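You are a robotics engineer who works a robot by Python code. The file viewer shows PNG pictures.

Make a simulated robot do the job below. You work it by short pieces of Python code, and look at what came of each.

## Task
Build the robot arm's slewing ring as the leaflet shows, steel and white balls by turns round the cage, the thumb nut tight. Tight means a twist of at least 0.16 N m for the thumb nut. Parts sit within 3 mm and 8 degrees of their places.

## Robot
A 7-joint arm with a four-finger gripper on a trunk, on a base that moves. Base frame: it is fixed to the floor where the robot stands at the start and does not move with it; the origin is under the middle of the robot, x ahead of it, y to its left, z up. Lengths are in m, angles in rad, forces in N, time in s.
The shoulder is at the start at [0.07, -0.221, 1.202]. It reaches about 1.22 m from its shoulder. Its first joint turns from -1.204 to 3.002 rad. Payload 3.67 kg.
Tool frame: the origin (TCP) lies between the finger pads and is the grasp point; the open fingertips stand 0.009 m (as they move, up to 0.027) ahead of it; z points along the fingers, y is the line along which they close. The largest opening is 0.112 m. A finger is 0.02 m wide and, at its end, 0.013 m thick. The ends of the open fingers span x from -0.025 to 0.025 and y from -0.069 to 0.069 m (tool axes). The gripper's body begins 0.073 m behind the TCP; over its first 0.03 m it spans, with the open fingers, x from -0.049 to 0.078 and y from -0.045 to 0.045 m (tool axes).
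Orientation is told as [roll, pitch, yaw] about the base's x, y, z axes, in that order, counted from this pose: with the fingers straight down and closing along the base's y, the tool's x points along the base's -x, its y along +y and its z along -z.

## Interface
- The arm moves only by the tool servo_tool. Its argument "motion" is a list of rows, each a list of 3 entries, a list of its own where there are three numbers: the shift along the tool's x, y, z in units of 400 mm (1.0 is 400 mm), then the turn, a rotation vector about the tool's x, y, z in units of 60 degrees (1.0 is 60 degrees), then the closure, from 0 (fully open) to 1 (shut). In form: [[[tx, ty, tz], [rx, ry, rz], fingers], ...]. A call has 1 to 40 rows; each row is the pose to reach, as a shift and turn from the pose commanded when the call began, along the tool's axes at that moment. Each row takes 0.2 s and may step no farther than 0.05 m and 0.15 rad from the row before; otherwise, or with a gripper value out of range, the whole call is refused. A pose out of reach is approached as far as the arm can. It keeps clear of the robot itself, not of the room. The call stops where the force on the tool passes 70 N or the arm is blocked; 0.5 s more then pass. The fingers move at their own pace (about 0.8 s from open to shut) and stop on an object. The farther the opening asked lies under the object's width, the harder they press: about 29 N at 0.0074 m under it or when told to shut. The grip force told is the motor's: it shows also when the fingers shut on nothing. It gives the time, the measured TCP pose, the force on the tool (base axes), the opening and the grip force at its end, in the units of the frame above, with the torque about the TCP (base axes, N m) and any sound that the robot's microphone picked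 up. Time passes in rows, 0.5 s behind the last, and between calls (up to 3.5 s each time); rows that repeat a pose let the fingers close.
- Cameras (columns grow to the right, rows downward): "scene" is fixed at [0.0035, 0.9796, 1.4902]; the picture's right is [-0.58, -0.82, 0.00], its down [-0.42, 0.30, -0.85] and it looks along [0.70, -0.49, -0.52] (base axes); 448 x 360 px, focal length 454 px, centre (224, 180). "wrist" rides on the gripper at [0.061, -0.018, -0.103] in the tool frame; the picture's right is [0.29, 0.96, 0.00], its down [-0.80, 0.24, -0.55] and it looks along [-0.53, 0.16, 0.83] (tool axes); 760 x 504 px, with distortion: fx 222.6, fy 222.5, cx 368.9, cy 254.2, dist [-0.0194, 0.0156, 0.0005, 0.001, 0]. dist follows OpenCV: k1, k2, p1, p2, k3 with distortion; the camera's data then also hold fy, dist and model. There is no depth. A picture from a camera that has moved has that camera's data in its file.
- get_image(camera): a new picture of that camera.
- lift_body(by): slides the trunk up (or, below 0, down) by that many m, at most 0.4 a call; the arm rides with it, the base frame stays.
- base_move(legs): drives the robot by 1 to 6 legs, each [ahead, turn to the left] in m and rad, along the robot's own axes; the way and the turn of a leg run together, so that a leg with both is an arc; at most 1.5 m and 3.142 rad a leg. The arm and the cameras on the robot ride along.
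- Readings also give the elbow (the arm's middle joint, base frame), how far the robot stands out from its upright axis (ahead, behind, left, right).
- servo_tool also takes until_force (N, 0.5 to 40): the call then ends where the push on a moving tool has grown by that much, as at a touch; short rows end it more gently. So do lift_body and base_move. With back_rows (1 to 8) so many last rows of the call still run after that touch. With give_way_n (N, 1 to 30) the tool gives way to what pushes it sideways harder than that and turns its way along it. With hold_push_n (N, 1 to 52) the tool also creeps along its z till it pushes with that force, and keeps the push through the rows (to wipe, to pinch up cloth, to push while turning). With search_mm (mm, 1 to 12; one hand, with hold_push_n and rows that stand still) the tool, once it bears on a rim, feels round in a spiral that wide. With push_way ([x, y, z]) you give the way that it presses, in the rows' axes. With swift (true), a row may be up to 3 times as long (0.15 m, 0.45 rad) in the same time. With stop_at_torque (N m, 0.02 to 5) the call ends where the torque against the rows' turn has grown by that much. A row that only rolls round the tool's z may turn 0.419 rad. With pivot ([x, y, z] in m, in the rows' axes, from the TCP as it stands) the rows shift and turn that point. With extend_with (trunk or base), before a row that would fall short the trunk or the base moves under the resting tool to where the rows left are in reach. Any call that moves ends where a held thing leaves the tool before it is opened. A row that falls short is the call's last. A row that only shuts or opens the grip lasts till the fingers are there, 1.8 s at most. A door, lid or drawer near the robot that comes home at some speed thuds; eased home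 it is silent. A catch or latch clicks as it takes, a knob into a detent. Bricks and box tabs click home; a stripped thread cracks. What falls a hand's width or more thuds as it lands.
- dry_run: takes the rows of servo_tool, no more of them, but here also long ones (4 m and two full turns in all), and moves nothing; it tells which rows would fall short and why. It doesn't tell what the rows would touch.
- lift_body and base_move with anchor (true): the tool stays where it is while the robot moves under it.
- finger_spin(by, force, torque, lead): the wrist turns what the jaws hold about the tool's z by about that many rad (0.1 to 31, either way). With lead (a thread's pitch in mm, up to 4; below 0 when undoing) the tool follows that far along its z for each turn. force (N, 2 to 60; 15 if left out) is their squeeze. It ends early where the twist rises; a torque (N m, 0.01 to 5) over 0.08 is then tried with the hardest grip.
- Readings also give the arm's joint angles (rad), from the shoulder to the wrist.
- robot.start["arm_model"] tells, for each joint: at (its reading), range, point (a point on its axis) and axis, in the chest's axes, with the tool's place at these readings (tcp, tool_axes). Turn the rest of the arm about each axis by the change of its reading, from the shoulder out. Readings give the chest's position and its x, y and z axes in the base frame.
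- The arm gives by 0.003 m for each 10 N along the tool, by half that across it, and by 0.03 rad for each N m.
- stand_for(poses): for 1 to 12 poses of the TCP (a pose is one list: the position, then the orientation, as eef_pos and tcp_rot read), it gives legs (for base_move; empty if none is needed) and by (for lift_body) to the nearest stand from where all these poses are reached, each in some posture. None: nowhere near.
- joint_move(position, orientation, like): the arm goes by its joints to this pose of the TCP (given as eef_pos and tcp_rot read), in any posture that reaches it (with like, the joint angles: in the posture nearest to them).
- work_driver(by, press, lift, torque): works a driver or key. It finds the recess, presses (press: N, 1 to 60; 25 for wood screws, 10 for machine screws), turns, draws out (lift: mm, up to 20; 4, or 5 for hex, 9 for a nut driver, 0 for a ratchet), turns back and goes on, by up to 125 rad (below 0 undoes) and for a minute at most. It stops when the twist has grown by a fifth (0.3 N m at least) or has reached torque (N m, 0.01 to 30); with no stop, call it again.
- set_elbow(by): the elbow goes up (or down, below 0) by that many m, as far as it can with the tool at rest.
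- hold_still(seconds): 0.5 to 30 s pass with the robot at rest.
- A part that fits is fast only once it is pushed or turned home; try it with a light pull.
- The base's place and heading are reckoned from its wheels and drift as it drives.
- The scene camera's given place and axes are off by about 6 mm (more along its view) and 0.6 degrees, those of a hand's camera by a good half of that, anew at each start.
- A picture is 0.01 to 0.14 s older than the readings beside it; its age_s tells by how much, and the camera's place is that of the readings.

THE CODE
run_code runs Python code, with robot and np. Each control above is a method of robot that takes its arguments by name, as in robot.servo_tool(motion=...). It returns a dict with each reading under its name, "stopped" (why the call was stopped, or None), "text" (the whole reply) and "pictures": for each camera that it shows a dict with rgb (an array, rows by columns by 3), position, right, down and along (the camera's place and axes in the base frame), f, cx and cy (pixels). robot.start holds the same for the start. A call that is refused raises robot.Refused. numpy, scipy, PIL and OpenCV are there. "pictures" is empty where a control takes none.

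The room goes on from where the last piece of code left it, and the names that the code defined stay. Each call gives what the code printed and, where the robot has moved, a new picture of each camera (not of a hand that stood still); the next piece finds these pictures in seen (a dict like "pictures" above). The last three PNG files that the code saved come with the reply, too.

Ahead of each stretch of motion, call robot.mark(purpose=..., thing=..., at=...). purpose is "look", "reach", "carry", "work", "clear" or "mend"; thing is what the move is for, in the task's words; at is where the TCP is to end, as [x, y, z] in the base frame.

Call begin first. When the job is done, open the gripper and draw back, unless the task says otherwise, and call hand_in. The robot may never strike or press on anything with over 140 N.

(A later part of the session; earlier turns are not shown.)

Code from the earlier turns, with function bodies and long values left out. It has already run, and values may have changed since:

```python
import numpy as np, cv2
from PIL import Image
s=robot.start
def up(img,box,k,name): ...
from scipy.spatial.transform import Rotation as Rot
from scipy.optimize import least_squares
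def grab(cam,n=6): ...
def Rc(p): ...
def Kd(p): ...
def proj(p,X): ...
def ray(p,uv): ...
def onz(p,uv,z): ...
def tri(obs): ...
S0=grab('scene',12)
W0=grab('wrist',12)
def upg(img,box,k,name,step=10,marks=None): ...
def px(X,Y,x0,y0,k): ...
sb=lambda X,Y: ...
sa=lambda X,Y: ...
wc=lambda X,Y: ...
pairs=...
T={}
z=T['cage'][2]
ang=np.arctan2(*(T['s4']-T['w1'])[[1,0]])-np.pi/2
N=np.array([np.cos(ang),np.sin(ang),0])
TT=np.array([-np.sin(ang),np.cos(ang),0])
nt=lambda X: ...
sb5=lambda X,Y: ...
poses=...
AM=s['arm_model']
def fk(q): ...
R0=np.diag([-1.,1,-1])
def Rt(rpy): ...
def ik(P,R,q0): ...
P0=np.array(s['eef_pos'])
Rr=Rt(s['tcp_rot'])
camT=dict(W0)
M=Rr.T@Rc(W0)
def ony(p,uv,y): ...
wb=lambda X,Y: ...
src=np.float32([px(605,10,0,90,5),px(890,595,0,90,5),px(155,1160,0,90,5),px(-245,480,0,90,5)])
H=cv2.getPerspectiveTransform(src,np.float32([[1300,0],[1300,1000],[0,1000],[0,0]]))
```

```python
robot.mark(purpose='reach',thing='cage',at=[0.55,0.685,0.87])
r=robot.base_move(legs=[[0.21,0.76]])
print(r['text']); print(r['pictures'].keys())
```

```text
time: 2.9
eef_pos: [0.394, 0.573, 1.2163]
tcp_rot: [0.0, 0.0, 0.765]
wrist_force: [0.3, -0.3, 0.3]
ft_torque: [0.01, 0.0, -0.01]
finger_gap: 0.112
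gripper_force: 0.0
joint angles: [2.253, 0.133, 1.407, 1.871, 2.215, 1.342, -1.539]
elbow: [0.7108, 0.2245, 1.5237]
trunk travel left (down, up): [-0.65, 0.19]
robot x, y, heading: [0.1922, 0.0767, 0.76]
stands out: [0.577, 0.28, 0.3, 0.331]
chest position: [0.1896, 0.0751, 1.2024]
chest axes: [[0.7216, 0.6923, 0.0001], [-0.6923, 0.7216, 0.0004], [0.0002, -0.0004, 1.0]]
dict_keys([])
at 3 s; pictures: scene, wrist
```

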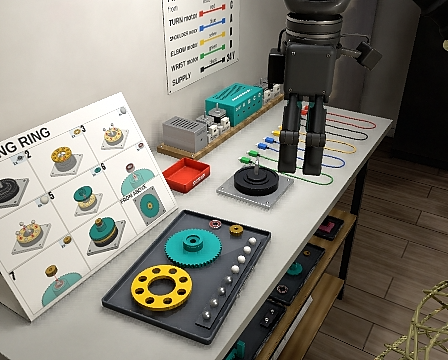

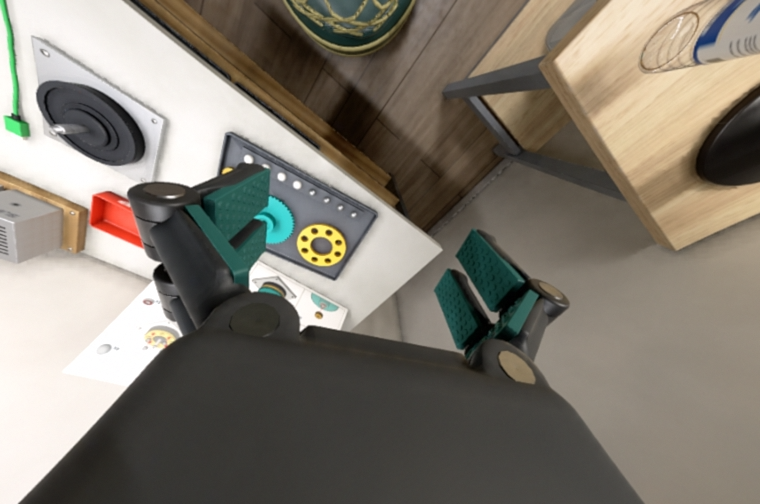

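```python
S1=grab('scene',8); W1=grab('wrist',10); r1=r
def pose(r): return np.array(r['eef_pos'],float),Rt(r['tcp_rot'])
def fkpose(r):
    p,R,_=fk(np.array(r['joint angles'])); C=np.array(r['chest axes']).T
    return C@p+np.array(r['chest position']),C@R
for W,rr in [(W0,s),(W1,r1)]:
    P,R=pose(rr); print('eef',R.T@(W['position']-P),Rot.from_matrix(R.T@Rc(W)).as_rotvec())
    P,R=fkpose(rr); print('fk ',R.T@(W['position']-P),Rot.from_matrix(R.T@Rc(W)).as_rotvec())
print(W1['position'],seen['wrist']['position'],W1['right'],seen['wrist']['right'])
upg(W1['rgb'],(20,20,180,190),6,'a.png')
upg(W1['rgb'],(210,120,390,290),6,'b.png')
upg(W1['rgb'],(50,250,360,390),4,'c.png',20)
```

```text
eef [ 0.0609 -0.0202 -0.1016] [-0.5035 -0.3728  1.2354]
fk  [ 0.0612 -0.0205 -0.1029] [-0.5033 -0.3755  1.2353]
eef [ 0.0619 -0.0183 -0.1024] [-0.5047 -0.3722  1.2391]
fk  [ 0.0605 -0.0191 -0.1017] [-0.5051 -0.3732  1.2396]
[0.362  0.5169 1.3187] [0.362  0.5169 1.3187] [-0.8716  0.4903  0.0019] [-0.8716  0.4903  0.0019]
at 3 s; pictures: a.png, b.png, c.png
```

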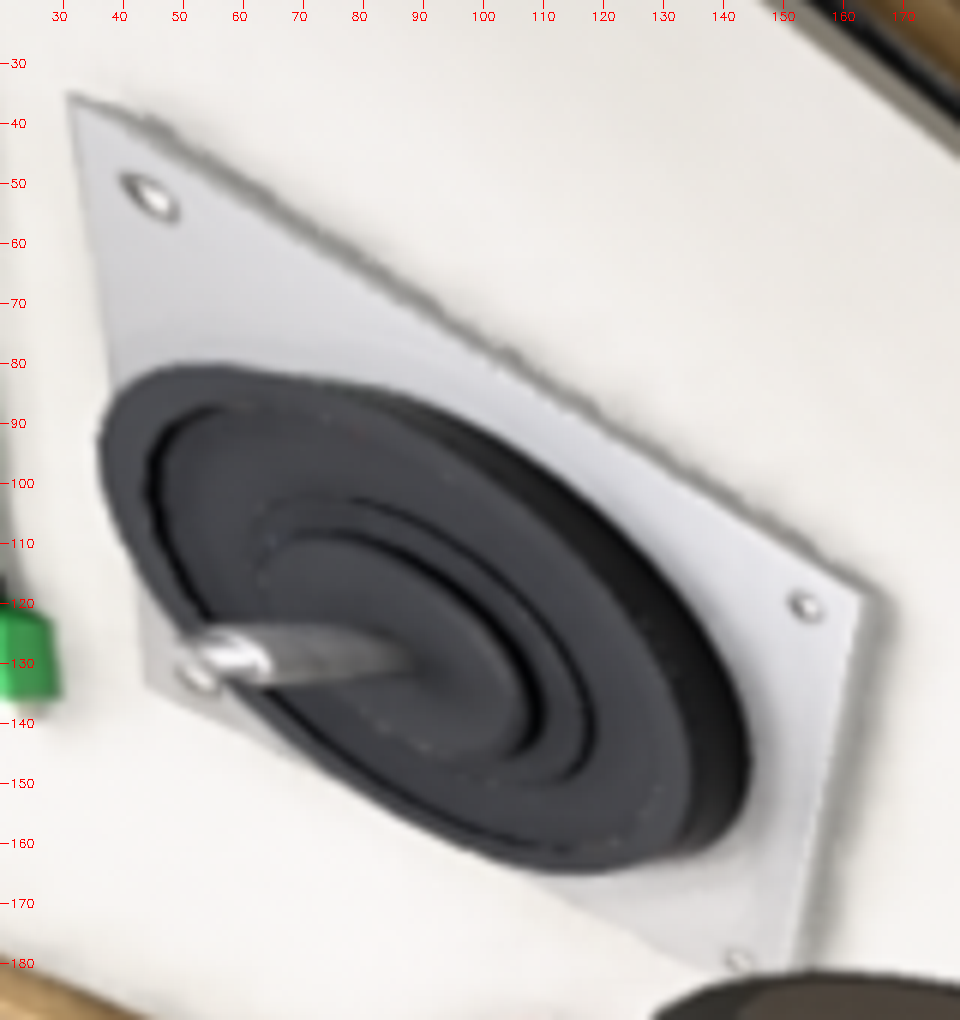

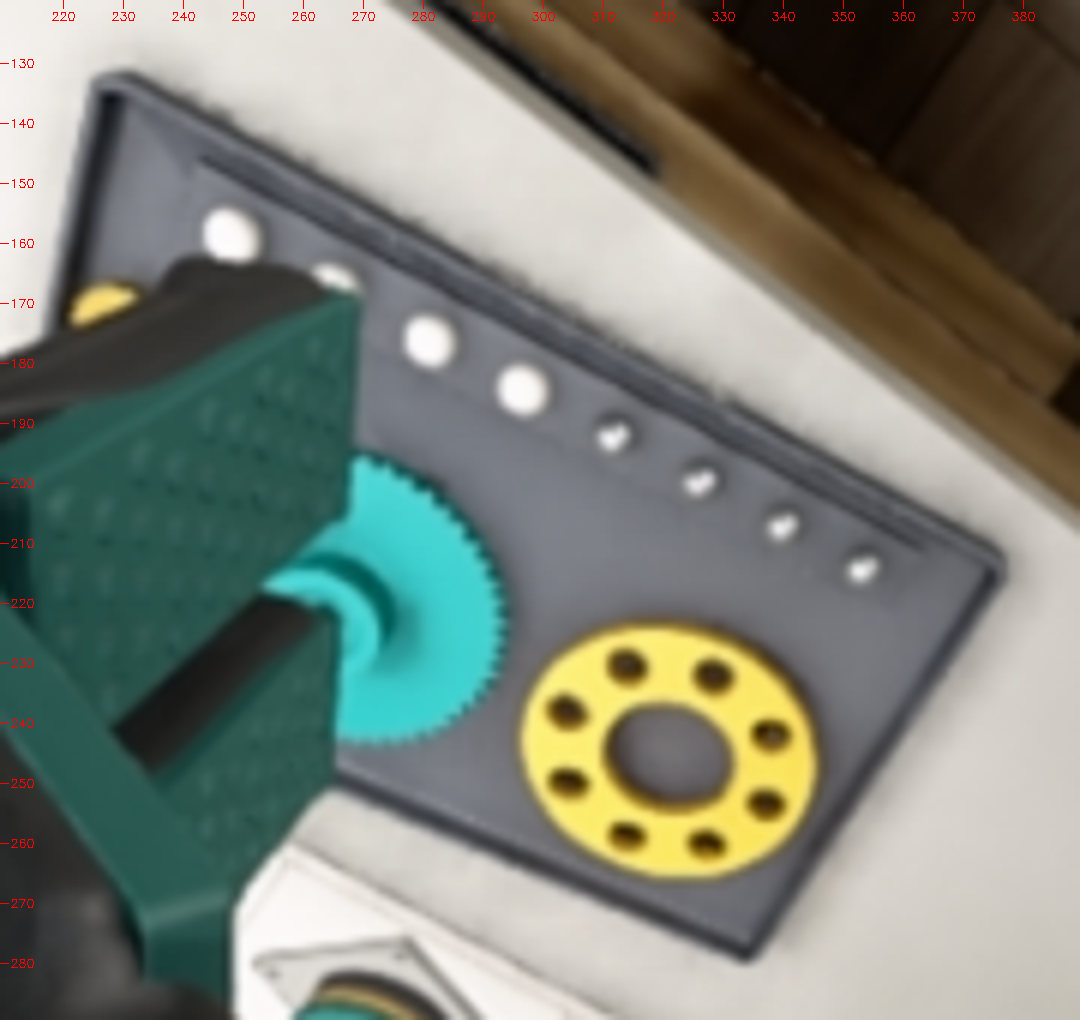

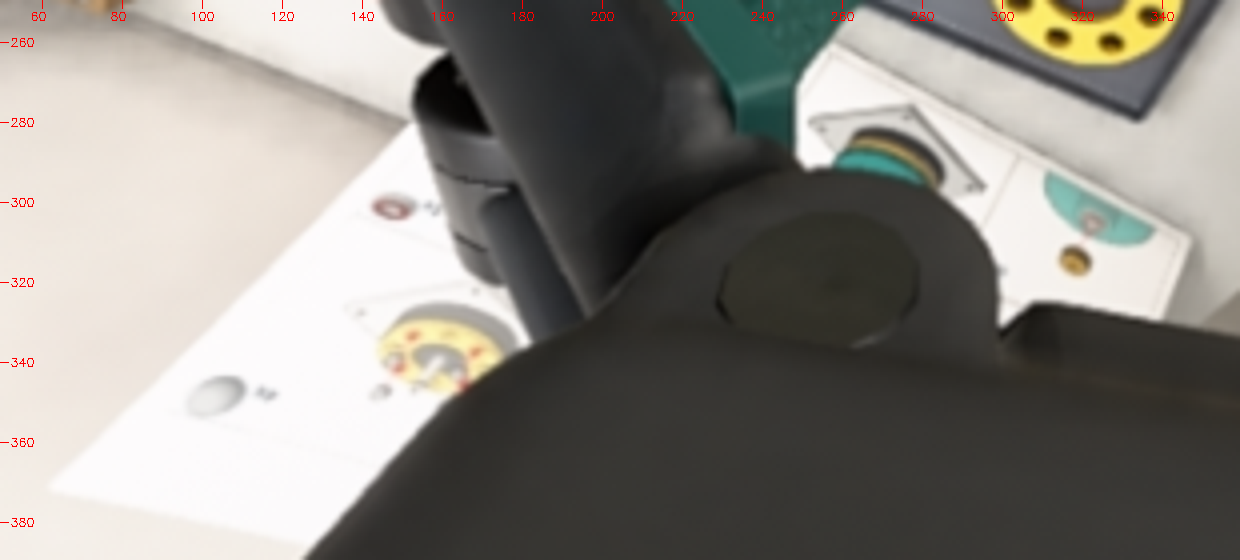

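```python
LOG=[]
CMD={'P':None,'R':None,'g':0.0}
Pa,Ra=pose(r1); Pb,Rb_=fkpose(r1)
CMD['P']=(Pa+Pb)/2; CMD['R']=Rt([0,0,0.765])
def rows_from(poses):
    out=[]
    for P,R,g in poses:
        out.append([list(map(float,CMD['R'].T@(P-CMD['P'])/0.4)),list(map(float,Rot.from_matrix(CMD['R'].T@R).as_rotvec()/(np.pi/3))),float(np.clip(g,0,1))])
    return out
def path(wps,vmax=0.04,wmax=0.13,nmin=2,blend=0.025):
    # wps: list of (P,R,g); rounded corners, eased ends
    pts=[(CMD['P'],CMD['R'],CMD['g'])]+[(np.array(P,float),R,g) for P,R,g in wps]
    D=[]
    for (Pa,Ra,ga),(Pb,Rb,gb) in zip(pts[:-1],pts[1:]):
        rv=Rot.from_matrix(CMD['R'].T@Ra).as_rotvec(); rw=Rot.from_matrix(CMD['R'].T@Rb).as_rotvec()
        L=max(np.linalg.norm(Pb-Pa)/vmax,np.linalg.norm(rw-rv)/wmax,1e-3); n=max(int(L*200),2)
        for u in np.arange(n)/n: D.append(np.r_[Pa+(Pb-Pa)*u,rv+(rw-rv)*u,ga+(gb-ga)*u])
    D.append(np.r_[Pb,rw,gb]); D=np.array(D)
    k=int(blend/vmax*200)
    if len(wps)>1 and k>1:
        E=np.r_[np.repeat(D[:1],k,0),D,np.repeat(D[-1:],k,0)]; ker=np.ones(k+1)/(k+1)
        D=np.array([np.convolve(E[:,j],ker,'valid') for j in range(7)]).T
    d=np.maximum(np.linalg.norm(np.diff(D[:,:3],axis=0),axis=1)/vmax,np.linalg.norm(np.diff(D[:,3:6],axis=0),axis=1)/wmax)+1e-7
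    sacc=np.r_[0,np.cumsum(d)]; L=sacc[-1]
    n=max(nmin,int(np.ceil(L+1.5)))
    w=np.minimum(1,np.minimum((np.arange(n)+.8)/2.0,(n-np.arange(n)-.4)/2.2))
    while L*w.max()/w.sum()>1.05:
        n+=1; w=np.minimum(1,np.minimum((np.arange(n)+.8)/2.0,(n-np.arange(n)-.4)/2.2))
    ss=np.cumsum(w)/w.sum()*L
    Q=np.array([np.interp(ss,sacc,D[:,j]) for j in range(7)]).T
    return [(q[:3],CMD['R']@Rot.from_rotvec(q[3:6]).as_matrix(),q[6]) for q in Q]
def run(poses,show=True,**kw):
    r=robot.servo_tool(motion=rows_from(poses),**kw)
    P,R=pose(r)
    if r['stopped'] or kw.get('hold_push_n') or kw.get('give_way_n'):
        CMD['P'],CMD['R']=P,R; CMD['g']=poses[-1][2]
    else: CMD['P'],CMD['R'],CMD['g']=poses[-1]
    LOG.append({k:v for k,v in r.items() if k!='pictures'}|{'cmdP':CMD['P'].copy(),'cmdR':CMD['R'].copy()})
    if show: print('t',r['time'],'stop',r['stopped'],'eef',r['eef_pos'],r['tcp_rot'],'cmd',CMD['P'],'F',r['wrist_force'],'T',r['ft_torque'],'gap',r['finger_gap'],'gf',r['gripper_force'],'q',r['joint angles'],{k:v for k,v in r.items() if 'sound' in k or 'hear' in k})
    return r
def Y(yaw): return Rt([0,0,yaw])
cg=onz(W1,[px(668,754,210,120,6)],0.865)[0]; print(cg)
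tgt=cg-0.05*N; tgt[2]=0.97
pp=path([(tgt,Y(ang),0.0)])
print(len(pp),robot.dry_run(motion=rows_from(pp))['text'])
robot.mark(purpose='reach',thing='cage',at=[float(tgt[0]),float(tgt[1]),0.866])
r2=run(pp); W2=grab('wrist',10); S2=grab('scene',6)
print(r2['text'])
P,R=pose(r2); print(R.T@(W2['position']-P), CMD['R'].T@(W2['position']-CMD['P']))
```

```text
[0.5961 0.7011 0.865 ]
10 every row is in reach
t 5.4 stop None eef [0.5534, 0.6761, 0.9704] [-0.004, 0.007, 0.54] cmd [0.5531 0.6755 0.97  ] F [-0.6, 0.3, 0.3] T [0.01, -0.02, 0.01] gap 0.112 gf 0.1 q [1.957, 0.105, 1.093, 1.655, 1.96, 1.141, -1.546] {}
time: 5.4
eef_pos: [0.5534, 0.6761, 0.9704]
tcp_rot: [-0.004, 0.007, 0.54]
wrist_force: [-0.6, 0.3, 0.3]
ft_torque: [0.01, -0.02, 0.01]
finger_gap: 0.112
gripper_force: 0.1
joint angles: [1.957, 0.105, 1.093, 1.655, 1.96, 1.141, -1.546]
elbow: [0.7601, 0.2847, 1.3797]
joints allow a turn about the tool's z of: [3.84, -1.396]
trunk travel left (down, up): [-0.65, 0.19]
robot x, y, heading: [0.1921, 0.0766, 0.76]
stands out: [0.733, 0.28, 0.3, 0.322]
chest position: [0.1902, 0.0749, 1.201]
chest axes: [[0.7216, 0.6923, -0.0001], [-0.6923, 0.7216, 0.0002], [0.0002, 0.0, 1.0]]
[ 0.0618 -0.0193 -0.102 ] [ 0.0605 -0.0188 -0.1029]
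at 5 s; pictures: scene, wrist
```

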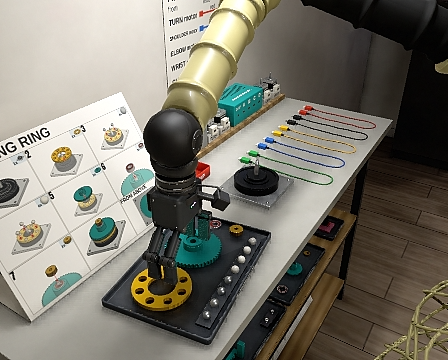

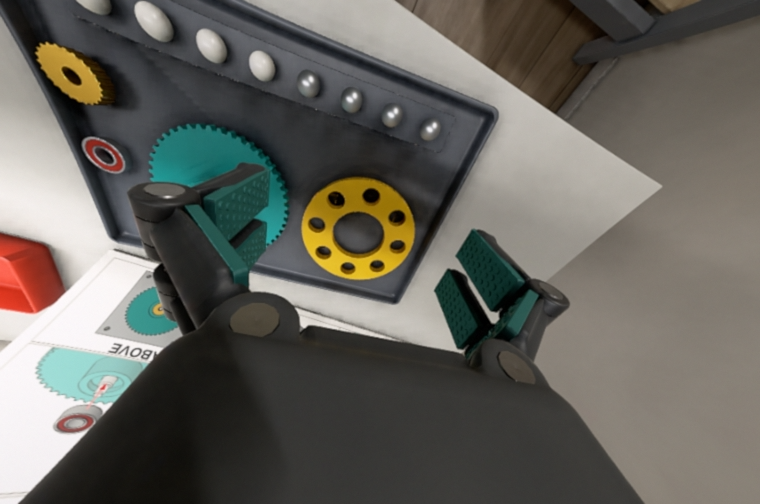

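```python
from scipy.ndimage import map_coordinates, gaussian_filter
def ortho(p,c,z,half,res=0.0002,ax=(N,TT)):
    # top view: picture up = ax[0], picture left = ax[1]
    hx,hy=(half,half) if np.isscalar(half) else half
    u=np.arange(-hy,hy,res); v=np.arange(-hx,hx,res); U,V=np.meshgrid(u,v)
    X=np.array([c[0],c[1],z])-U[...,None]*ax[1]-V[...,None]*ax[0]
    uv=proj(p,X.reshape(-1,3)).reshape(*U.shape,2).astype(np.float32)
    return cv2.remap(p['rgb'],uv[...,0],uv[...,1],cv2.INTER_CUBIC)
def circ(c,r,a): return np.c_[c[0]+r*np.cos(a),c[1]+r*np.sin(a),np.full(len(a),c[2])]
def edges(p,chan,c,r,a,sign,w=3.0,thr=3):
    # sub-pixel edge points near a projected circle; sign: +1 brighter outside
    uv=proj(p,circ(c,r,a)); t=proj(p,circ(c,r,a+1e-3))-uv; t/=np.linalg.norm(t,axis=1)[:,None]
    n=np.c_[t[:,1],-t[:,0]]; o=proj(p,circ(c,r*1.01,a))-uv; n*=np.sign((n*o).sum(1))[:,None]
    ss=np.arange(-w-1,w+1.01,0.1); out=[]
    for q,m in zip(uv,n):
        pts=q+ss[:,None]*m; v=map_coordinates(chan,[pts[:,1],pts[:,0]],order=3,prefilter=False,mode='nearest')
        g=np.gradient(v)*10; g=g*sign if sign else np.abs(g)
        i=10+np.argmax(g[10:-10])
        if g[i]<thr or i<=10 or i>=len(g)-11: continue
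        j=slice(i-8,i+9); ww=np.clip(g[j]-0.5*g[i],0,None); out.append(q+m*(ss[j]*ww).sum()/ww.sum())
    return np.array(out).reshape(-1,2)
def fitc(p,uv,z,r=None):
    X=onz(p,uv,z)[:,:2]; c=X.mean(0); A=np.c_[2*X,np.ones(len(X))]; so=np.linalg.lstsq(A,(X**2).sum(1),rcond=None)[0]; c=so[:2]; r0=np.sqrt(so[2]+c@c)
    f=lambda x:np.linalg.norm(X-x[:2],axis=1)-(x[2] if r is None else r)
    o=least_squares(f,[*c,r0],loss='soft_l1',f_scale=0.0002); return np.r_[o.x[:2],z],(o.x[2] if r is None else r),np.std(o.fun)
def lum(p): return p['rgb'].astype(float).mean(2)
def chR(p): return p['rgb'][...,0].astype(float)
A=np.linspace(0,2*np.pi,120,endpoint=False)
for W in (W1,W2):
  for z in (0.86,0.865):
    c=onz(W,[(358,231) if W is W2 else px(668,754,210,120,6)],z)[0]; rr=0.057
    for it in range(3):
        e=edges(W,chR(W),c,rr,A,-1,w=3,thr=10); c,rr,sd=fitc(W,e,z)
    print(z,c,rr,sd,len(e))
upg(W2['rgb'],(285,160,445,310),7,'a.png')
upg(W2['rgb'],(20,0,200,200),6,'b.png')
Image.fromarray(ortho(W2,0.84*N+0.215*TT,0.862,(0.13,0.19),0.0003)).save('c.png')
```

```text
0.86 [0.5999 0.7056 0.86  ] 0.058598091936660726 0.0002926698532042116 120
0.865 [0.5973 0.7036 0.865 ] 0.0579596093279367 0.0002895155758280063 120
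0.86 [0.5984 0.7055 0.86  ] 0.06128689507124254 0.00048693360622021476 120
0.865 [0.5963 0.7037 0.865 ] 0.05984505022645863 0.0004753844067389437 120
at 5 s; pictures: a.png, b.png, c.png
```

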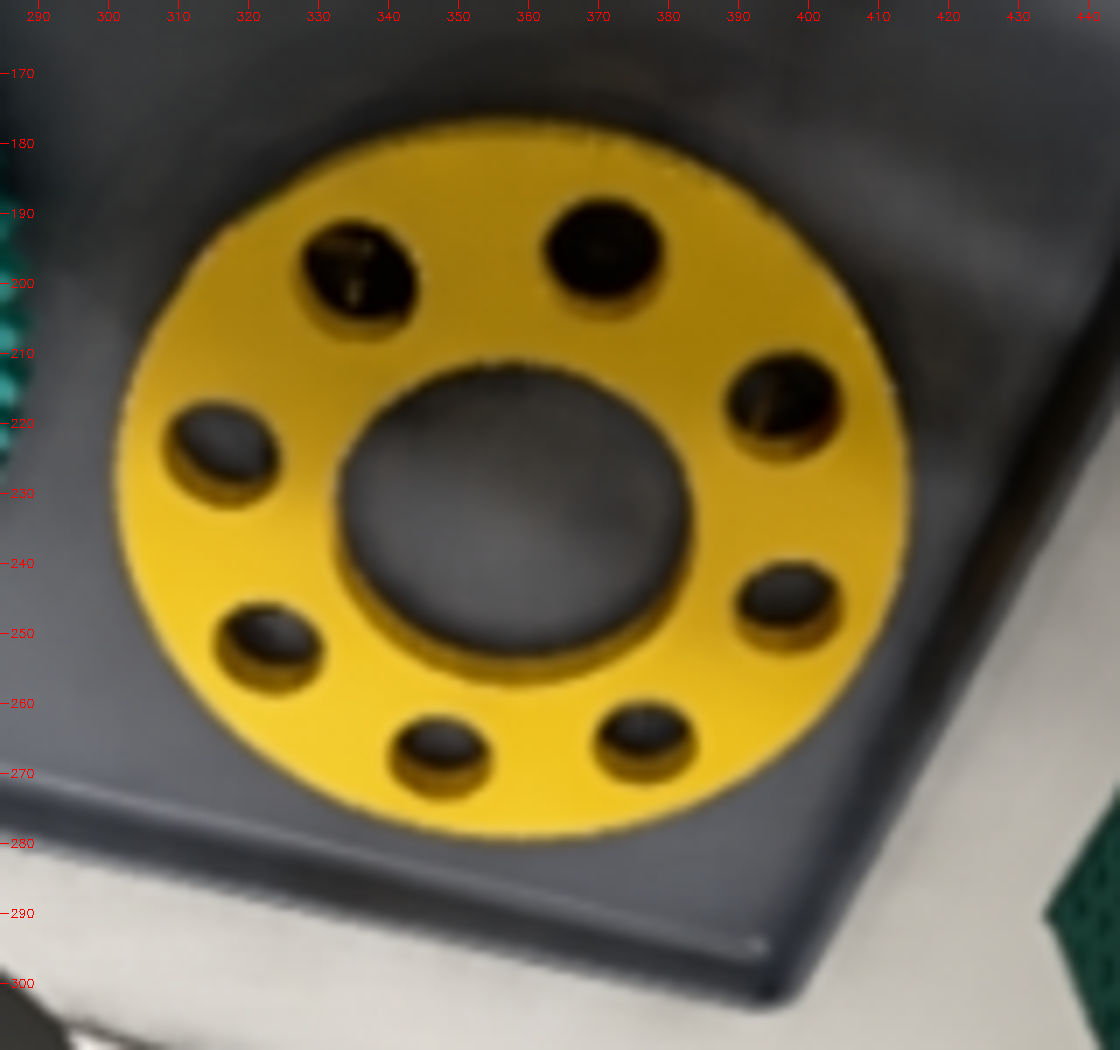

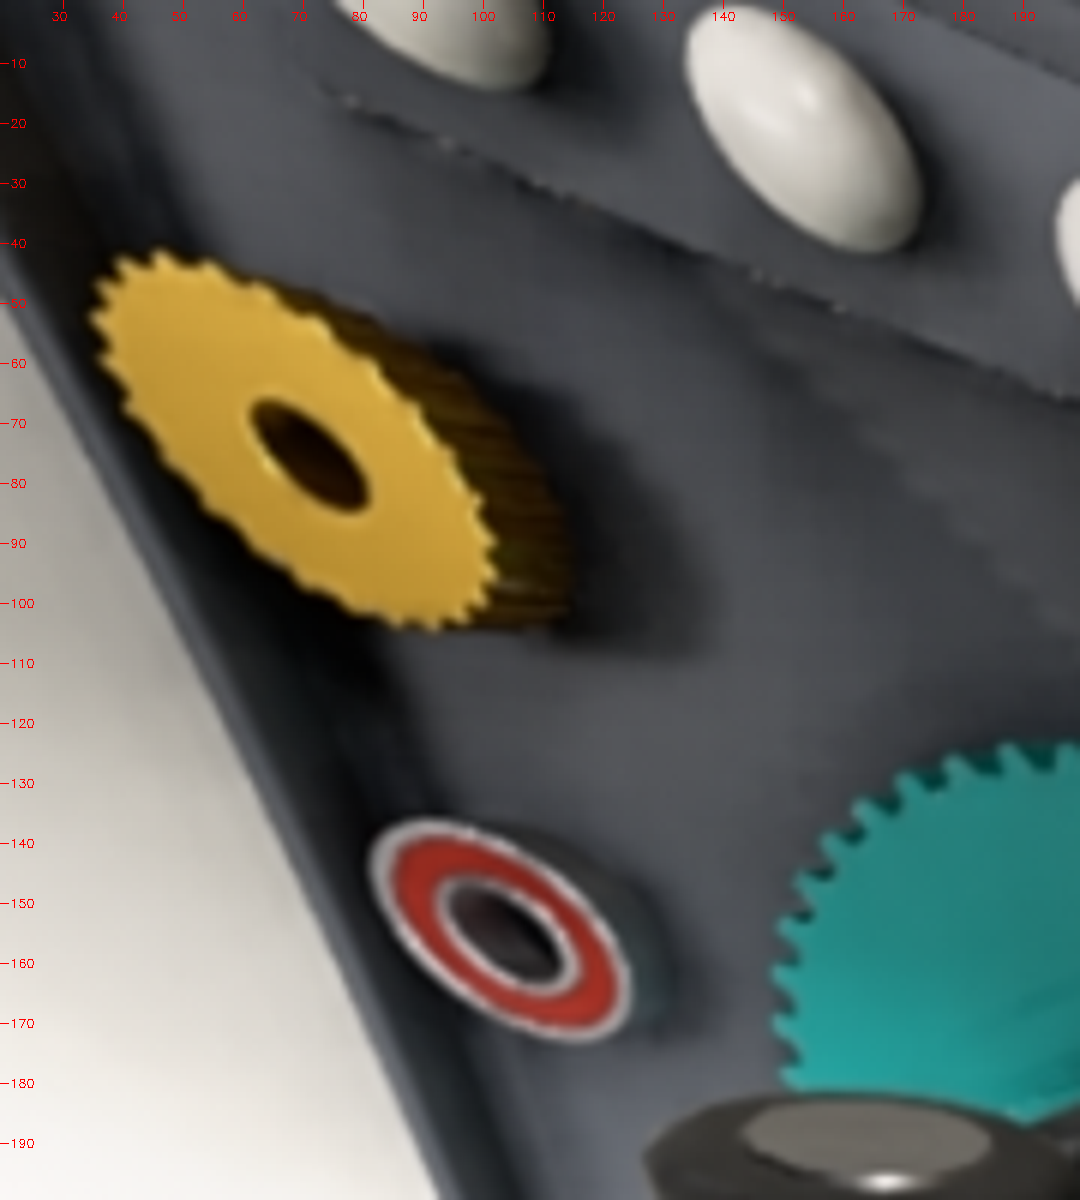

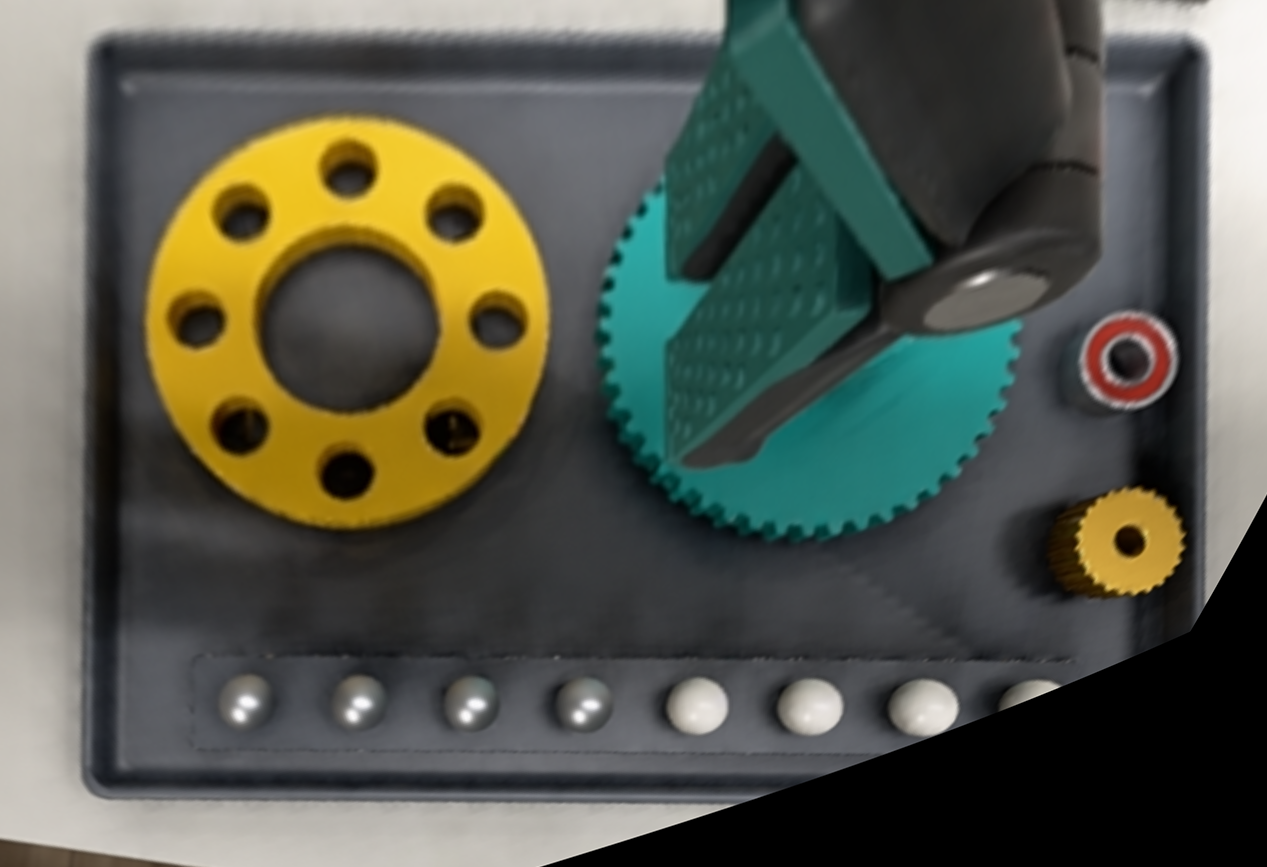

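```python
def sphere_sil(p,C,r,a):
    d=C-p['position']; L=np.linalg.norm(d); d=d/L; e1=np.cross(d,[1,0.1,0.05]); e1/=np.linalg.norm(e1); e2=np.cross(d,e1)
    al=np.arcsin(r/L); return proj(p,p['position']+np.cos(al)*d+np.sin(al)*(np.cos(a)[:,None]*e1+np.sin(a)[:,None]*e2))
def edge_search(chan,uv,n,sign,w,thr):
    ss=np.arange(-w-1,w+1.01,0.1); out=[]
    for q,m in zip(uv,n):
        pts=q+ss[:,None]*m
        if pts.min()<1 or pts[:,0].max()>chan.shape[1]-2 or pts[:,1].max()>chan.shape[0]-2: continue
        v=map_coordinates(chan,[pts[:,1],pts[:,0]],order=3,prefilter=False,mode='nearest')
        g=np.gradient(v)*10; g=g*sign if sign else np.abs(g)
        i=10+np.argmax(g[10:-10])
        if g[i]<thr or i<=10 or i>=len(g)-11: continue
        j=slice(i-8,i+9); ww=np.clip(g[j]-0.5*g[i],0,None); out.append(q+m*(ss[j]*ww).sum()/ww.sum())
    return np.array(out).reshape(-1,2)
def fitball(p,uv0,L,r=0.0078,sign=-1,thr=6,w=2.0,chan=None):
    d=ray(p,uv0)[0]; al=r/L; a=np.linspace(0,2*np.pi,48,endpoint=False); chan=lum(p) if chan is None else chan
    for it in range(4):
        C=p['position']+d*L; uv=sphere_sil(p,C,L*np.sin(al),a); n=sphere_sil(p,C,L*np.sin(al)*1.01,a)-uv; n/=np.linalg.norm(n,axis=1)[:,None]
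        e=edge_search(chan,uv,n,sign,w,thr); V=ray(p,e)
        f=lambda x:(np.arccos(V@ray(p,x[:2])[0])-x[2])*p['f']
        o=least_squares(f,[*proj(p,C)[0],al],loss='soft_l1',f_scale=0.2); d=ray(p,o.x[:2])[0]; al=o.x[2]
    return o.x[:2],al,np.std(o.fun),len(e)
OB=[] # (view, name, uv, sigma)
V={'S0':S0,'W0':W0,'W1':W1,'W2':W2}
w1p=lambda X,Y:px(X,Y,210,120,6)
init={'S0':{'w1':sb(1060,287),'w2':sb(1018,358),'w3':sb(972,434),'w4':sb(922,514)},
'W0':{'w1':wc(677,262),'w3':wc(822,232),'w4':wc(897,217)},
'W1':{'w1':w1p(231,236),'w3':w1p(429,342),'w4':w1p(522,391)},
'W2':{'w2':(153,21),'w3':(211,45),'w4':(262,65)}}
for v,dd in init.items():
    for k,uv in dd.items():
        L=np.linalg.norm(onz(V[v],[uv],0.872)[0]-V[v]['position'])
        c,al,sd,n=fitball(V[v],np.array(uv,float),L); print(v,k,c,round(L*np.sin(al)*2000,2),round(sd,2),n); OB.append((v,k,c,0.15))
# pocket centres: near edge (top rim) arcs only, and outer rim far arc
def view_az(p,c): d=c-p['position']; return np.arctan2(d[1],d[0])
CE=[] # (view, name, edge pts)
for v in V:
    p=V[v]; z=0.873
    c=onz(p,[{'S0':sb(335,645),'W0':wc(1097,368),'W1':w1p(668,754),'W2':(358,233)}[v]],z)[0]; az=view_az(p,c)
    for it in range(3):
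        eo=edges(p,chR(p),c,0.0568,az+np.linspace(-1.4,1.4,50),-1,w=2.5,thr=8)
        ei=edges(p,chR(p),c,0.026,az+np.pi+np.linspace(-1.2,1.2,24),1,w=2.5,thr=8)
        Xo=onz(p,eo,z)[:,:2]; Xi=onz(p,ei,z)[:,:2]
        o=least_squares(lambda x:np.r_[np.linalg.norm(Xo-x[:2],axis=1)-x[2],np.linalg.norm(Xi-x[:2],axis=1)-x[3]],[*c[:2],.056,.026],loss='soft_l1',f_scale=.0002); c=np.r_[o.x[:2],z]
    print(v,o.x,np.std(o.fun),len(eo),len(ei))
    CE+= [(v,'cage_o',eo),(v,'cage_i',ei)]
    ps=[]
    for k in range(8):
        cc=c+0.0425*np.array([np.cos(ang+k*np.pi/4),np.sin(ang+k*np.pi/4),0]); az=view_az(p,cc)
        for it in range(3):
            e=edges(p,chR(p),cc,0.0082,az+np.pi+np.linspace(-1.35,1.35,14),1,w=1.6,thr=8)
            if len(e)<6: break
            X=onz(p,e,z)[:,:2]; cc=np.r_[least_squares(lambda x:np.linalg.norm(X-x,axis=1)-0.0082,cc[:2]).x,z]
        CE.append((v,'pk%d'%k,e)); ps.append(cc)
    ps=np.array(ps); print('  pockets',ps.mean(0),np.linalg.norm(ps-ps.mean(0),axis=1).mean())
```

```text
S0 w1 [252.0327 239.6451] 11.98 0.43 48
S0 w2 [246.643  248.3582] 12.14 0.43 48
S0 w3 [241.1871 258.2965] 13.4 0.58 48
S0 w4 [234.8603 267.7521] 12.25 0.49 48
W0 w1 [464.8859 232.3463] 14.99 0.12 48
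W0 w3 [494.0959 226.081 ] 14.63 0.13 48
W0 w4 [509.0526 223.0773] 14.62 0.15 48
W1 w1 [247.9451 158.9635] 14.97 0.11 48
W1 w3 [281.0044 176.4784] 14.68 0.08 48
W1 w4 [296.5459 184.5846] 14.9 0.03 48
W2 w2 [154.5656  22.2516] 16.14 0.06 40
W2 w3 [211.5655  46.2854] 16.04 0.09 48
W2 w4 [261.7861  66.0793] 15.95 0.1 48
S0 [0.5899 0.7127 0.0571 0.0266] 0.00028448813304475854 50 24
  pockets [0.59   0.7125 0.873 ] 0.04264380404674276
W0 [0.5869 0.6998 0.0563 0.0259] 0.00022199751366058925 50 24
  pockets [0.587  0.7002 0.873 ] 0.041927994532423726
W1 [0.5935 0.7003 0.0568 0.026 ] 0.00020217104574406382 50 24
  pockets [0.5943 0.7011 0.873 ] 0.0424611201686888
W2 [0.5933 0.701  0.0573 0.0267] 0.00013606171111373873 50 24
  pockets [0.5933 0.7012 0.873 ] 0.04288958288661076
at 5 s; pictures: none, as the robot has not moved
```

```python
MOUNTS=[]
for W,rr in [(W0,s),(W1,r1),(W2,r2)]:
    P,R=pose(rr); MOUNTS.append(np.r_[R.T@(W['position']-P),Rot.from_matrix(R.T@Rc(W)).as_rotvec()])
mn=np.mean(MOUNTS,0); print(mn)
mp=np.array([0.0612,-0.0187,-0.1026]); mR=Rot.from_rotvec(mn[3:]).as_matrix()
def hand(W): R=Rc(W)@mR.T; return W['position']-R@mp,R
def mk(p,pos,R):
    q=dict(p); q['position']=pos; q['right'],q['down'],q['along']=R.T; return q
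def wcorr(W,m,n=np.zeros(6)):
    P,R=hand(W); P=P+n[:3]; R=Rot.from_rotvec(n[3:]).as_matrix()@R
    return mk(W,P+R@(mp+m[:3]),R@Rot.from_rotvec(m[3:]).as_matrix()@mR)
def tcam(m): return mk(W0,mp+m[:3],Rot.from_rotvec(m[3:]).as_matrix()@mR)
def scorr(S,c): return mk(S,S['position']+c[:3],Rot.from_rotvec(c[3:]).as_matrix()@Rc(S))
# pad edges in the open state: tip edges and long edges
Wm=dict(W0); Wm['rgb']=W1['rgb']
def line_edges(p,chan,A_,B_,out,sign,w=3,thr=4,n=14):
    u=np.linspace(0.15,0.85,n)[:,None]; X=np.array(A_)*(1-u)+np.array(B_)*u; uv=proj(p,X)
    t=uv[-1]-uv[0]; t/=np.linalg.norm(t); nn=np.array([t[1],-t[0]]); nn*=np.sign(nn@(proj(p,X[:1]+1e-3*np.array(out))[0]-uv[0]))
    return edge_search(chan,uv,np.tile(nn,(n,1)),sign,w,thr)
tc=tcam(np.zeros(6)); PE=[]
for sy,Wx in [(1,W1),(1,W2),(-1,W0),(-1,W1),(-1,W2)]:
    for (x0,x1) in [(0.005,0.025),(-0.025,-0.005)]:
        e=line_edges(tc,Wx['rgb'][...,0].astype(float),[x0,sy*.056,.009],[x1,sy*.056,.009],[0,0,1],1 ,w=4)
        if len(e)>5: X=ony(tc,e,sy*.056); print('tip',sy,x0,len(e),X[:,2].mean().round(4),X[:,2].std().round(4))
        e2=line_edges(tc,Wx['rgb'][...,0].astype(float),[x0,sy*.056,.009],[x0,sy*.056,-.008],[-1,0,0],1,w=4)
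        if len(e2)>5: X=ony(tc,e2,sy*.056); print('side',sy,x0,len(e2),X[:,0].mean().round(4),X[:,0].std().round(4))
mk_=proj(tc,[[x,y,z] for x in (-.025,-.005,.005,.025) for y in (-.056,.056) for z in (.009,-.01)])
upg(W1['rgb'],(420,215,540,365),7,'a.png',marks=mk_)
upg(W0['rgb'],(180,150,290,290),7,'b.png',marks=mk_)
```

```text
[ 0.0615 -0.0193 -0.102  -0.5046 -0.3746  1.238 ]
side 1 0.005 14 0.0025 0.0001
side 1 -0.025 14 -0.0279 0.0001
side 1 0.005 14 0.0025 0.0001
side 1 -0.025 14 -0.0279 0.0001
tip -1 0.005 14 0.0059 0.0015
side -1 0.005 12 0.0041 0.0015
tip -1 -0.025 14 0.0048 0.0002
side -1 -0.025 14 -0.0206 0.0005
tip -1 0.005 13 0.0055 0.0002
side -1 0.005 13 0.0061 0.0012
tip -1 -0.025 14 0.0049 0.0002
side -1 -0.025 14 -0.0207 0.0004
side -1 0.005 14 0.007 0.0003
tip -1 -0.025 14 0.0057 0.0017
side -1 -0.025 14 -0.0209 0.0004
at 5 s; pictures: a.png, b.png
```

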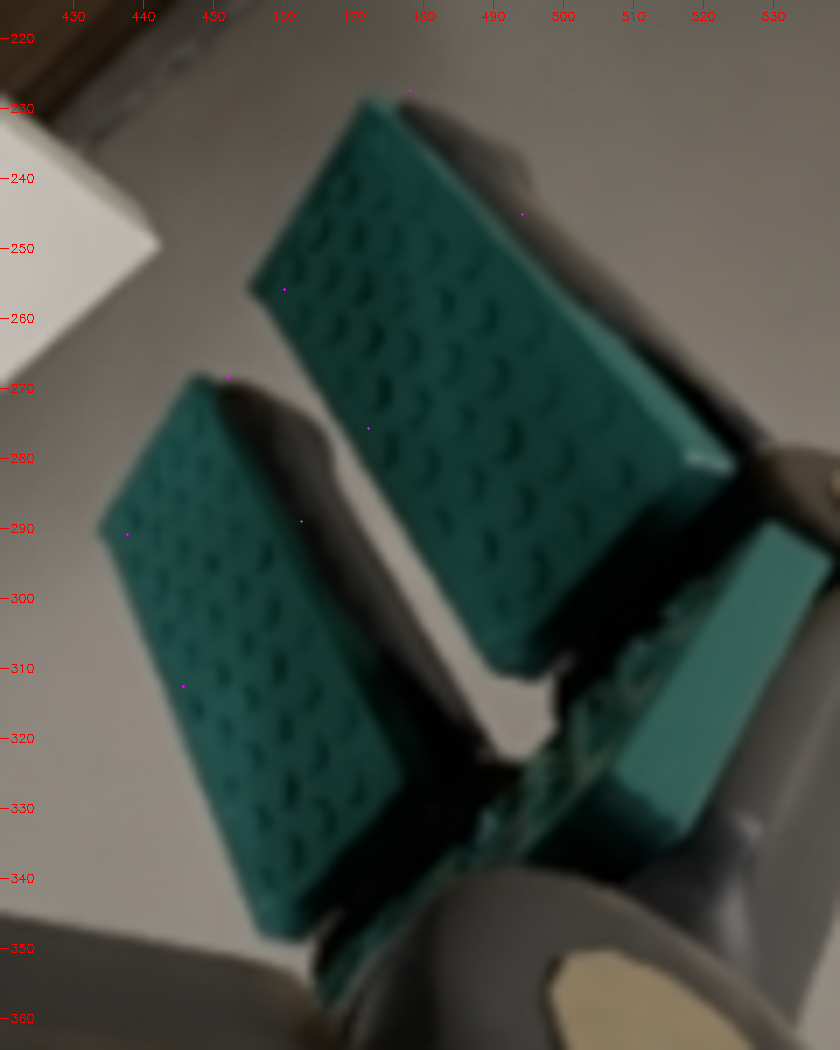

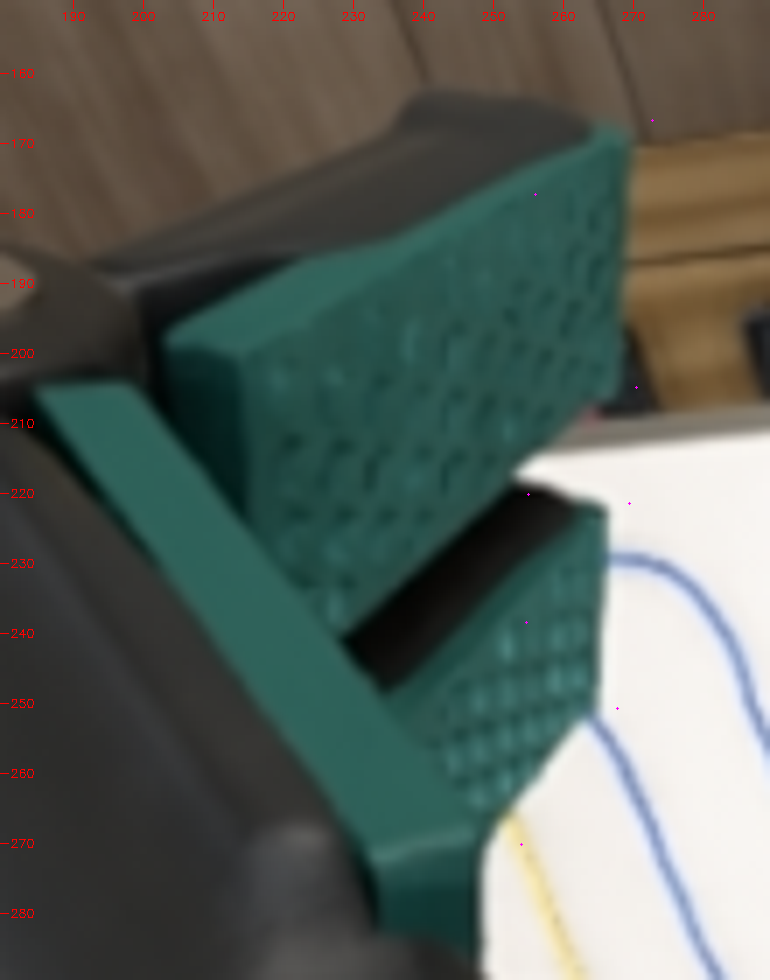

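```python
PADS=[([.025,.056],px(368,97,420,215,7)),([.005,.056],px(247,288,420,215,7)),([-.005,.056],px(193,374,420,215,7)),([-.025,.056],px(97,529,420,215,7)),
([.025,-.056],px(631,135,180,150,7)),([.005,-.056],px(619,395,180,150,7)),([-.005,-.056],px(609,510,180,150,7)),([-.025,-.056],px(598,712,180,150,7))]
class Par:
    def __init__(s): s.v={}; s.sig={}; s.mu={}
    def add(s,k,v,sig=None): s.v[k]=np.atleast_1d(np.array(v,float)); s.mu[k]=s.v[k].copy(); s.sig[k]=None if sig is None else np.broadcast_to(np.array(sig,float),s.v[k].shape)
    def vec(s): return np.concatenate(list(s.v.values()))
    def un(s,x):
        o={}; i=0
        for k,v in s.v.items(): o[k]=x[i:i+len(v)]; i+=len(v)
        return o
    def solve(s,fn):
        def f(x):
            d=s.un(x); return np.concatenate(fn(d)+[(d[k]-s.mu[k])/s.sig[k] for k in d if s.sig[k] is not None])
        o=least_squares(f,s.vec(),x_scale=1e-3,loss='soft_l1',f_scale=2.0,max_nfev=60); s.v=s.un(o.x)
        s.sd=s.un(np.sqrt(np.diag(np.linalg.pinv(o.jac.T@o.jac)))); s.o=o; return s.v
def circ_res(p,e,c,r):
    # pixel distance of edge points from the projected circle
    X=onz(p,e,c[2]); a=np.arctan2(X[:,1]-c[1],X[:,0]-c[0]); q=proj(p,circ(c,r,a)); t=proj(p,circ(c,r,a+1e-3))-q; t/=np.linalg.norm(t,axis=1)[:,None]
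    d=e-q; return d[:,0]*t[:,1]-d[:,1]*t[:,0]
B=Par(); B.add('m',np.zeros(6),[.003]*3+[.006]*3); B.add('sc',np.zeros(6),[.012]*3+[.015]*3)
B.add('W0',np.zeros(6),[.01,.01,.0007,.001,.001,.02])
for v in ('W1','W2'): B.add(v,np.zeros(6),[.0006]*3+[.001]*3)
B.add('row',[0.6,0.475,0.872,ang,0.032]); B.add('cage',[0.5933,0.701,0.873,ang]); B.add('rad',[.057,.0265,.0425,.0082]); B.add('pad',[0,0,0.009],[.0005,.0005,.0006])
for v in V: B.add('bias'+v,[0.],[0.3 if v!='S0' else 0.6])
def cams(d): return {v:(scorr(V[v],d['sc']) if v[0]=='S' else wcorr(V[v],d['m'],d[v])) for v in V}
def ballpos(row,k):
    i={'w':0,'s':4}[k[0]]+int(k[1])-1; return row[:3]+i*row[4]*np.array([-np.sin(row[3]),np.cos(row[3]),0])
def res1(d):
    C=cams(d); out=[]; tc=tcam(d['m'])
    for v,k,uv,sg in OB: out.append((proj(C[v],ballpos(d['row'],k))[0]-uv)/(sg if v!='S0' else 0.5))
    c=d['cage'][:3]
    for v,k,e in CE:
        if len(e)<3: continue
        b=d['bias'+v][0]
        if k=='cage_o': r_=circ_res(C[v],e,c,d['rad'][0])-b
        elif k=='cage_i': r_=circ_res(C[v],e,c,d['rad'][1])+b
        else:
            a=d['cage'][3]+int(k[2])*np.pi/4; r_=circ_res(C[v],e,c+d['rad'][2]*np.array([np.cos(a),np.sin(a),0]),d['rad'][3])+b
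        out.append(r_/0.5)
    for (x,y),uv in PADS: out.append((proj(tc,[x+d['pad'][0]*np.sign(x)*(1 if abs(x)>.01 else -1),y+d['pad'][1]*np.sign(y),d['pad'][2]])[0]-uv)/0.5)
    return out
d=B.solve(res1)
for k in d: print(k,d[k],B.sd[k])
print(np.std(B.o.fun)); print([np.round(x*0.5,2) for x in res1(d)[-8:]]); print([np.round(x,1) for x in res1(d)[:13]])
```

```text
m [ 0.0017  0.0012 -0.0017 -0.0048  0.0016 -0.0009] [0.0004 0.0003 0.0009 0.0014 0.0021 0.0018]
sc [ 0.0096 -0.0107 -0.0061  0.0009 -0.0013 -0.0106] [0.0031 0.004  0.0042 0.004  0.004  0.0039]
W0 [ 0.0005 -0.002   0.0003  0.0004 -0.0001 -0.0083] [0.0014 0.0014 0.0007 0.001  0.001  0.0018]
W1 [ 0.0003  0.0002  0.0001  0.0007 -0.0006 -0.0007] [0.0005 0.0006 0.0006 0.001  0.001  0.0009]
W2 [-0.0003 -0.0002 -0.0003 -0.0011  0.0006  0.0008] [0.0005 0.0005 0.0006 0.0011 0.001  0.001 ]
row [0.5951 0.4774 0.8742 0.5308 0.032 ] [0.0008 0.0008 0.0014 0.0025 0.0001]
cage [0.5884 0.7005 0.8774 0.5292] [0.0008 0.0008 0.0015 0.0024]
rad [0.0563 0.0261 0.0421 0.0079] [0.0003 0.0003 0.0002 0.0002]
pad [-0.0001  0.0001  0.0091] [0.0001 0.0003 0.0006]
biasS0 [0.1692] [0.1804]
biasW0 [-0.0922] [0.1408]
biasW1 [-0.0968] [0.1239]
biasW2 [-0.0692] [0.2344]
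0.2508421858208674
[array([-0.03, -0.33]), array([0.06, 0.06]), array([-0.01,  0.28]), array([-0.05,  0.23]), array([0.04, 0.03]), array([-0.34, -0.01]), array([0.18, 0.01]), array([ 0.21, -0.23])]
[array([0. , 0.7]), array([-0.2,  1.1]), array([-0.8, -0. ]), array([-0.4,  0.9]), array([-0. , -0.4]), array([-0.2,  0.5]), array([-0.2, -0.4]), array([0.6, 0.5]), array([ 0.5, -0.4]), array([0.5, 0.1]), array([-0.3,  0.1]), array([-0.4, -0. ]), array([0.1, 0.1])]
at 5 s; pictures: none, as the robot has not moved
```

```python
C=cams(d)
ang=0.53; N=np.array([np.cos(ang),np.sin(ang),0]); TT=np.array([-np.sin(ang),np.cos(ang),0])
a2=lambda X,Y:px(X,Y,285,160,7); b2=lambda X,Y:px(X,Y,20,0,6); a1=lambda X,Y:px(X,Y,20,20,6)
for k,o in {'nut':[('S0',sb(930,190)),('W0',wc(628,360)),('W2',b2(309,455))],'brg':[('S0',sb(762,149)),('W0',wc(614,438)),('W2',b2(503,930))],
 'floorBL':[('W2',a2(762,945)),('W0',wc(1191,449)),('S0',px(91,806,90,140,5))],
 'rimBL':[('W2',a2(772,996)),('W1',w1p(748,955)),('W0',wc(1212,465)),('S0',px(66,800,90,140,5))],
 'scrA':[('S0',sa(176,436)),('W0',wc(352,553)),('W1',a1(738,961))],'scrB':[('S0',sa(626,578)),('W0',wc(342,367)),('W1',a1(806,605))],'scrC':[('S0',sa(835,349)),('W0',wc(84,392)),('W1',a1(150,197))],
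 'tablecorner':[('W0',(710,167)),('W1',(442.3,249.3)),('W2',(662,186))],
 }.items():
    X,e=tri([(C[v],uv) for v,uv in o]); print(k,X,nt(X),e)
print(nt(d['cage'][:3]))
c=d['cage'][:3]; a=np.linspace(0,2*np.pi,60)
upg(S0['rgb'],(95,255,215,335),10,'a.png',marks=np.r_[proj(C['S0'],circ(c,.056,a)),proj(C['S0'],circ(c-[0,0,.008],.056,a)),proj(C['S0'],circ(c-[0,0,.016],.056,a))])
g=(255*(S0['rgb']/255.)**0.5).astype(np.uint8)
upg(g,(95,255,215,335),10,'b.png')
g=(255*(W2['rgb']/255.)**0.5).astype(np.uint8)
upg(g,(285,160,445,310),7,'c.png',marks=np.r_[proj(C['W2'],circ(c,.026,a)),proj(C['W2'],circ(c-[0,0,.008],.026,a))])
```

```text
nut [0.6478 0.4807 0.8754] [[0.8019 0.0872 0.8754]] [array([ 0.18, -0.35]), array([-0.03,  0.02]), array([2.59, 0.95])]
brg [0.6972 0.5023 0.8682] [[0.8554 0.0809 0.8682]] [array([ 0.38, -0.04]), array([-0.01,  0.42]), array([1.8 , 0.06])]
floorBL [0.619  0.7952 0.8666] [[0.9361 0.3732 0.8666]] [array([-0.72,  0.05]), array([0.37, 0.02]), array([0.06, 0.29])]
rimBL [0.6214 0.8022 0.8726] [[0.9417 0.378  0.8726]] [array([0.27, 0.02]), array([-0.07,  0.81]), array([-0.55, -0.46]), array([0.46, 0.01])]
scrA [0.8097 0.4022 0.8669] [[ 0.9019 -0.0623  0.8669]] [array([0.1 , 0.14]), array([0.  , 0.36]), array([ 0.24, -0.18])]
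scrB [0.6931 0.3524 0.8682] [[ 0.7762 -0.0463  0.8682]] [array([-0.22, -0.15]), array([ 0.03, -0.39]), array([-0.29,  0.01])]
scrC [0.7452 0.2355 0.866 ] [[ 0.762  -0.1735  0.866 ]] [array([-0.11, -0.08]), array([-0.01, -0.06]), array([ 0.04, -0.14])]
tablecorner [0.3439 0.8645 0.857 ] [[0.7338 0.572  0.857 ]] [array([ 0.45, -0.26]), array([-0.14,  0.24]), array([-0.44, -0.42])]
[[0.8618 0.3069 0.8774]]
at 5 s; pictures: a.png, b.png, c.png
```

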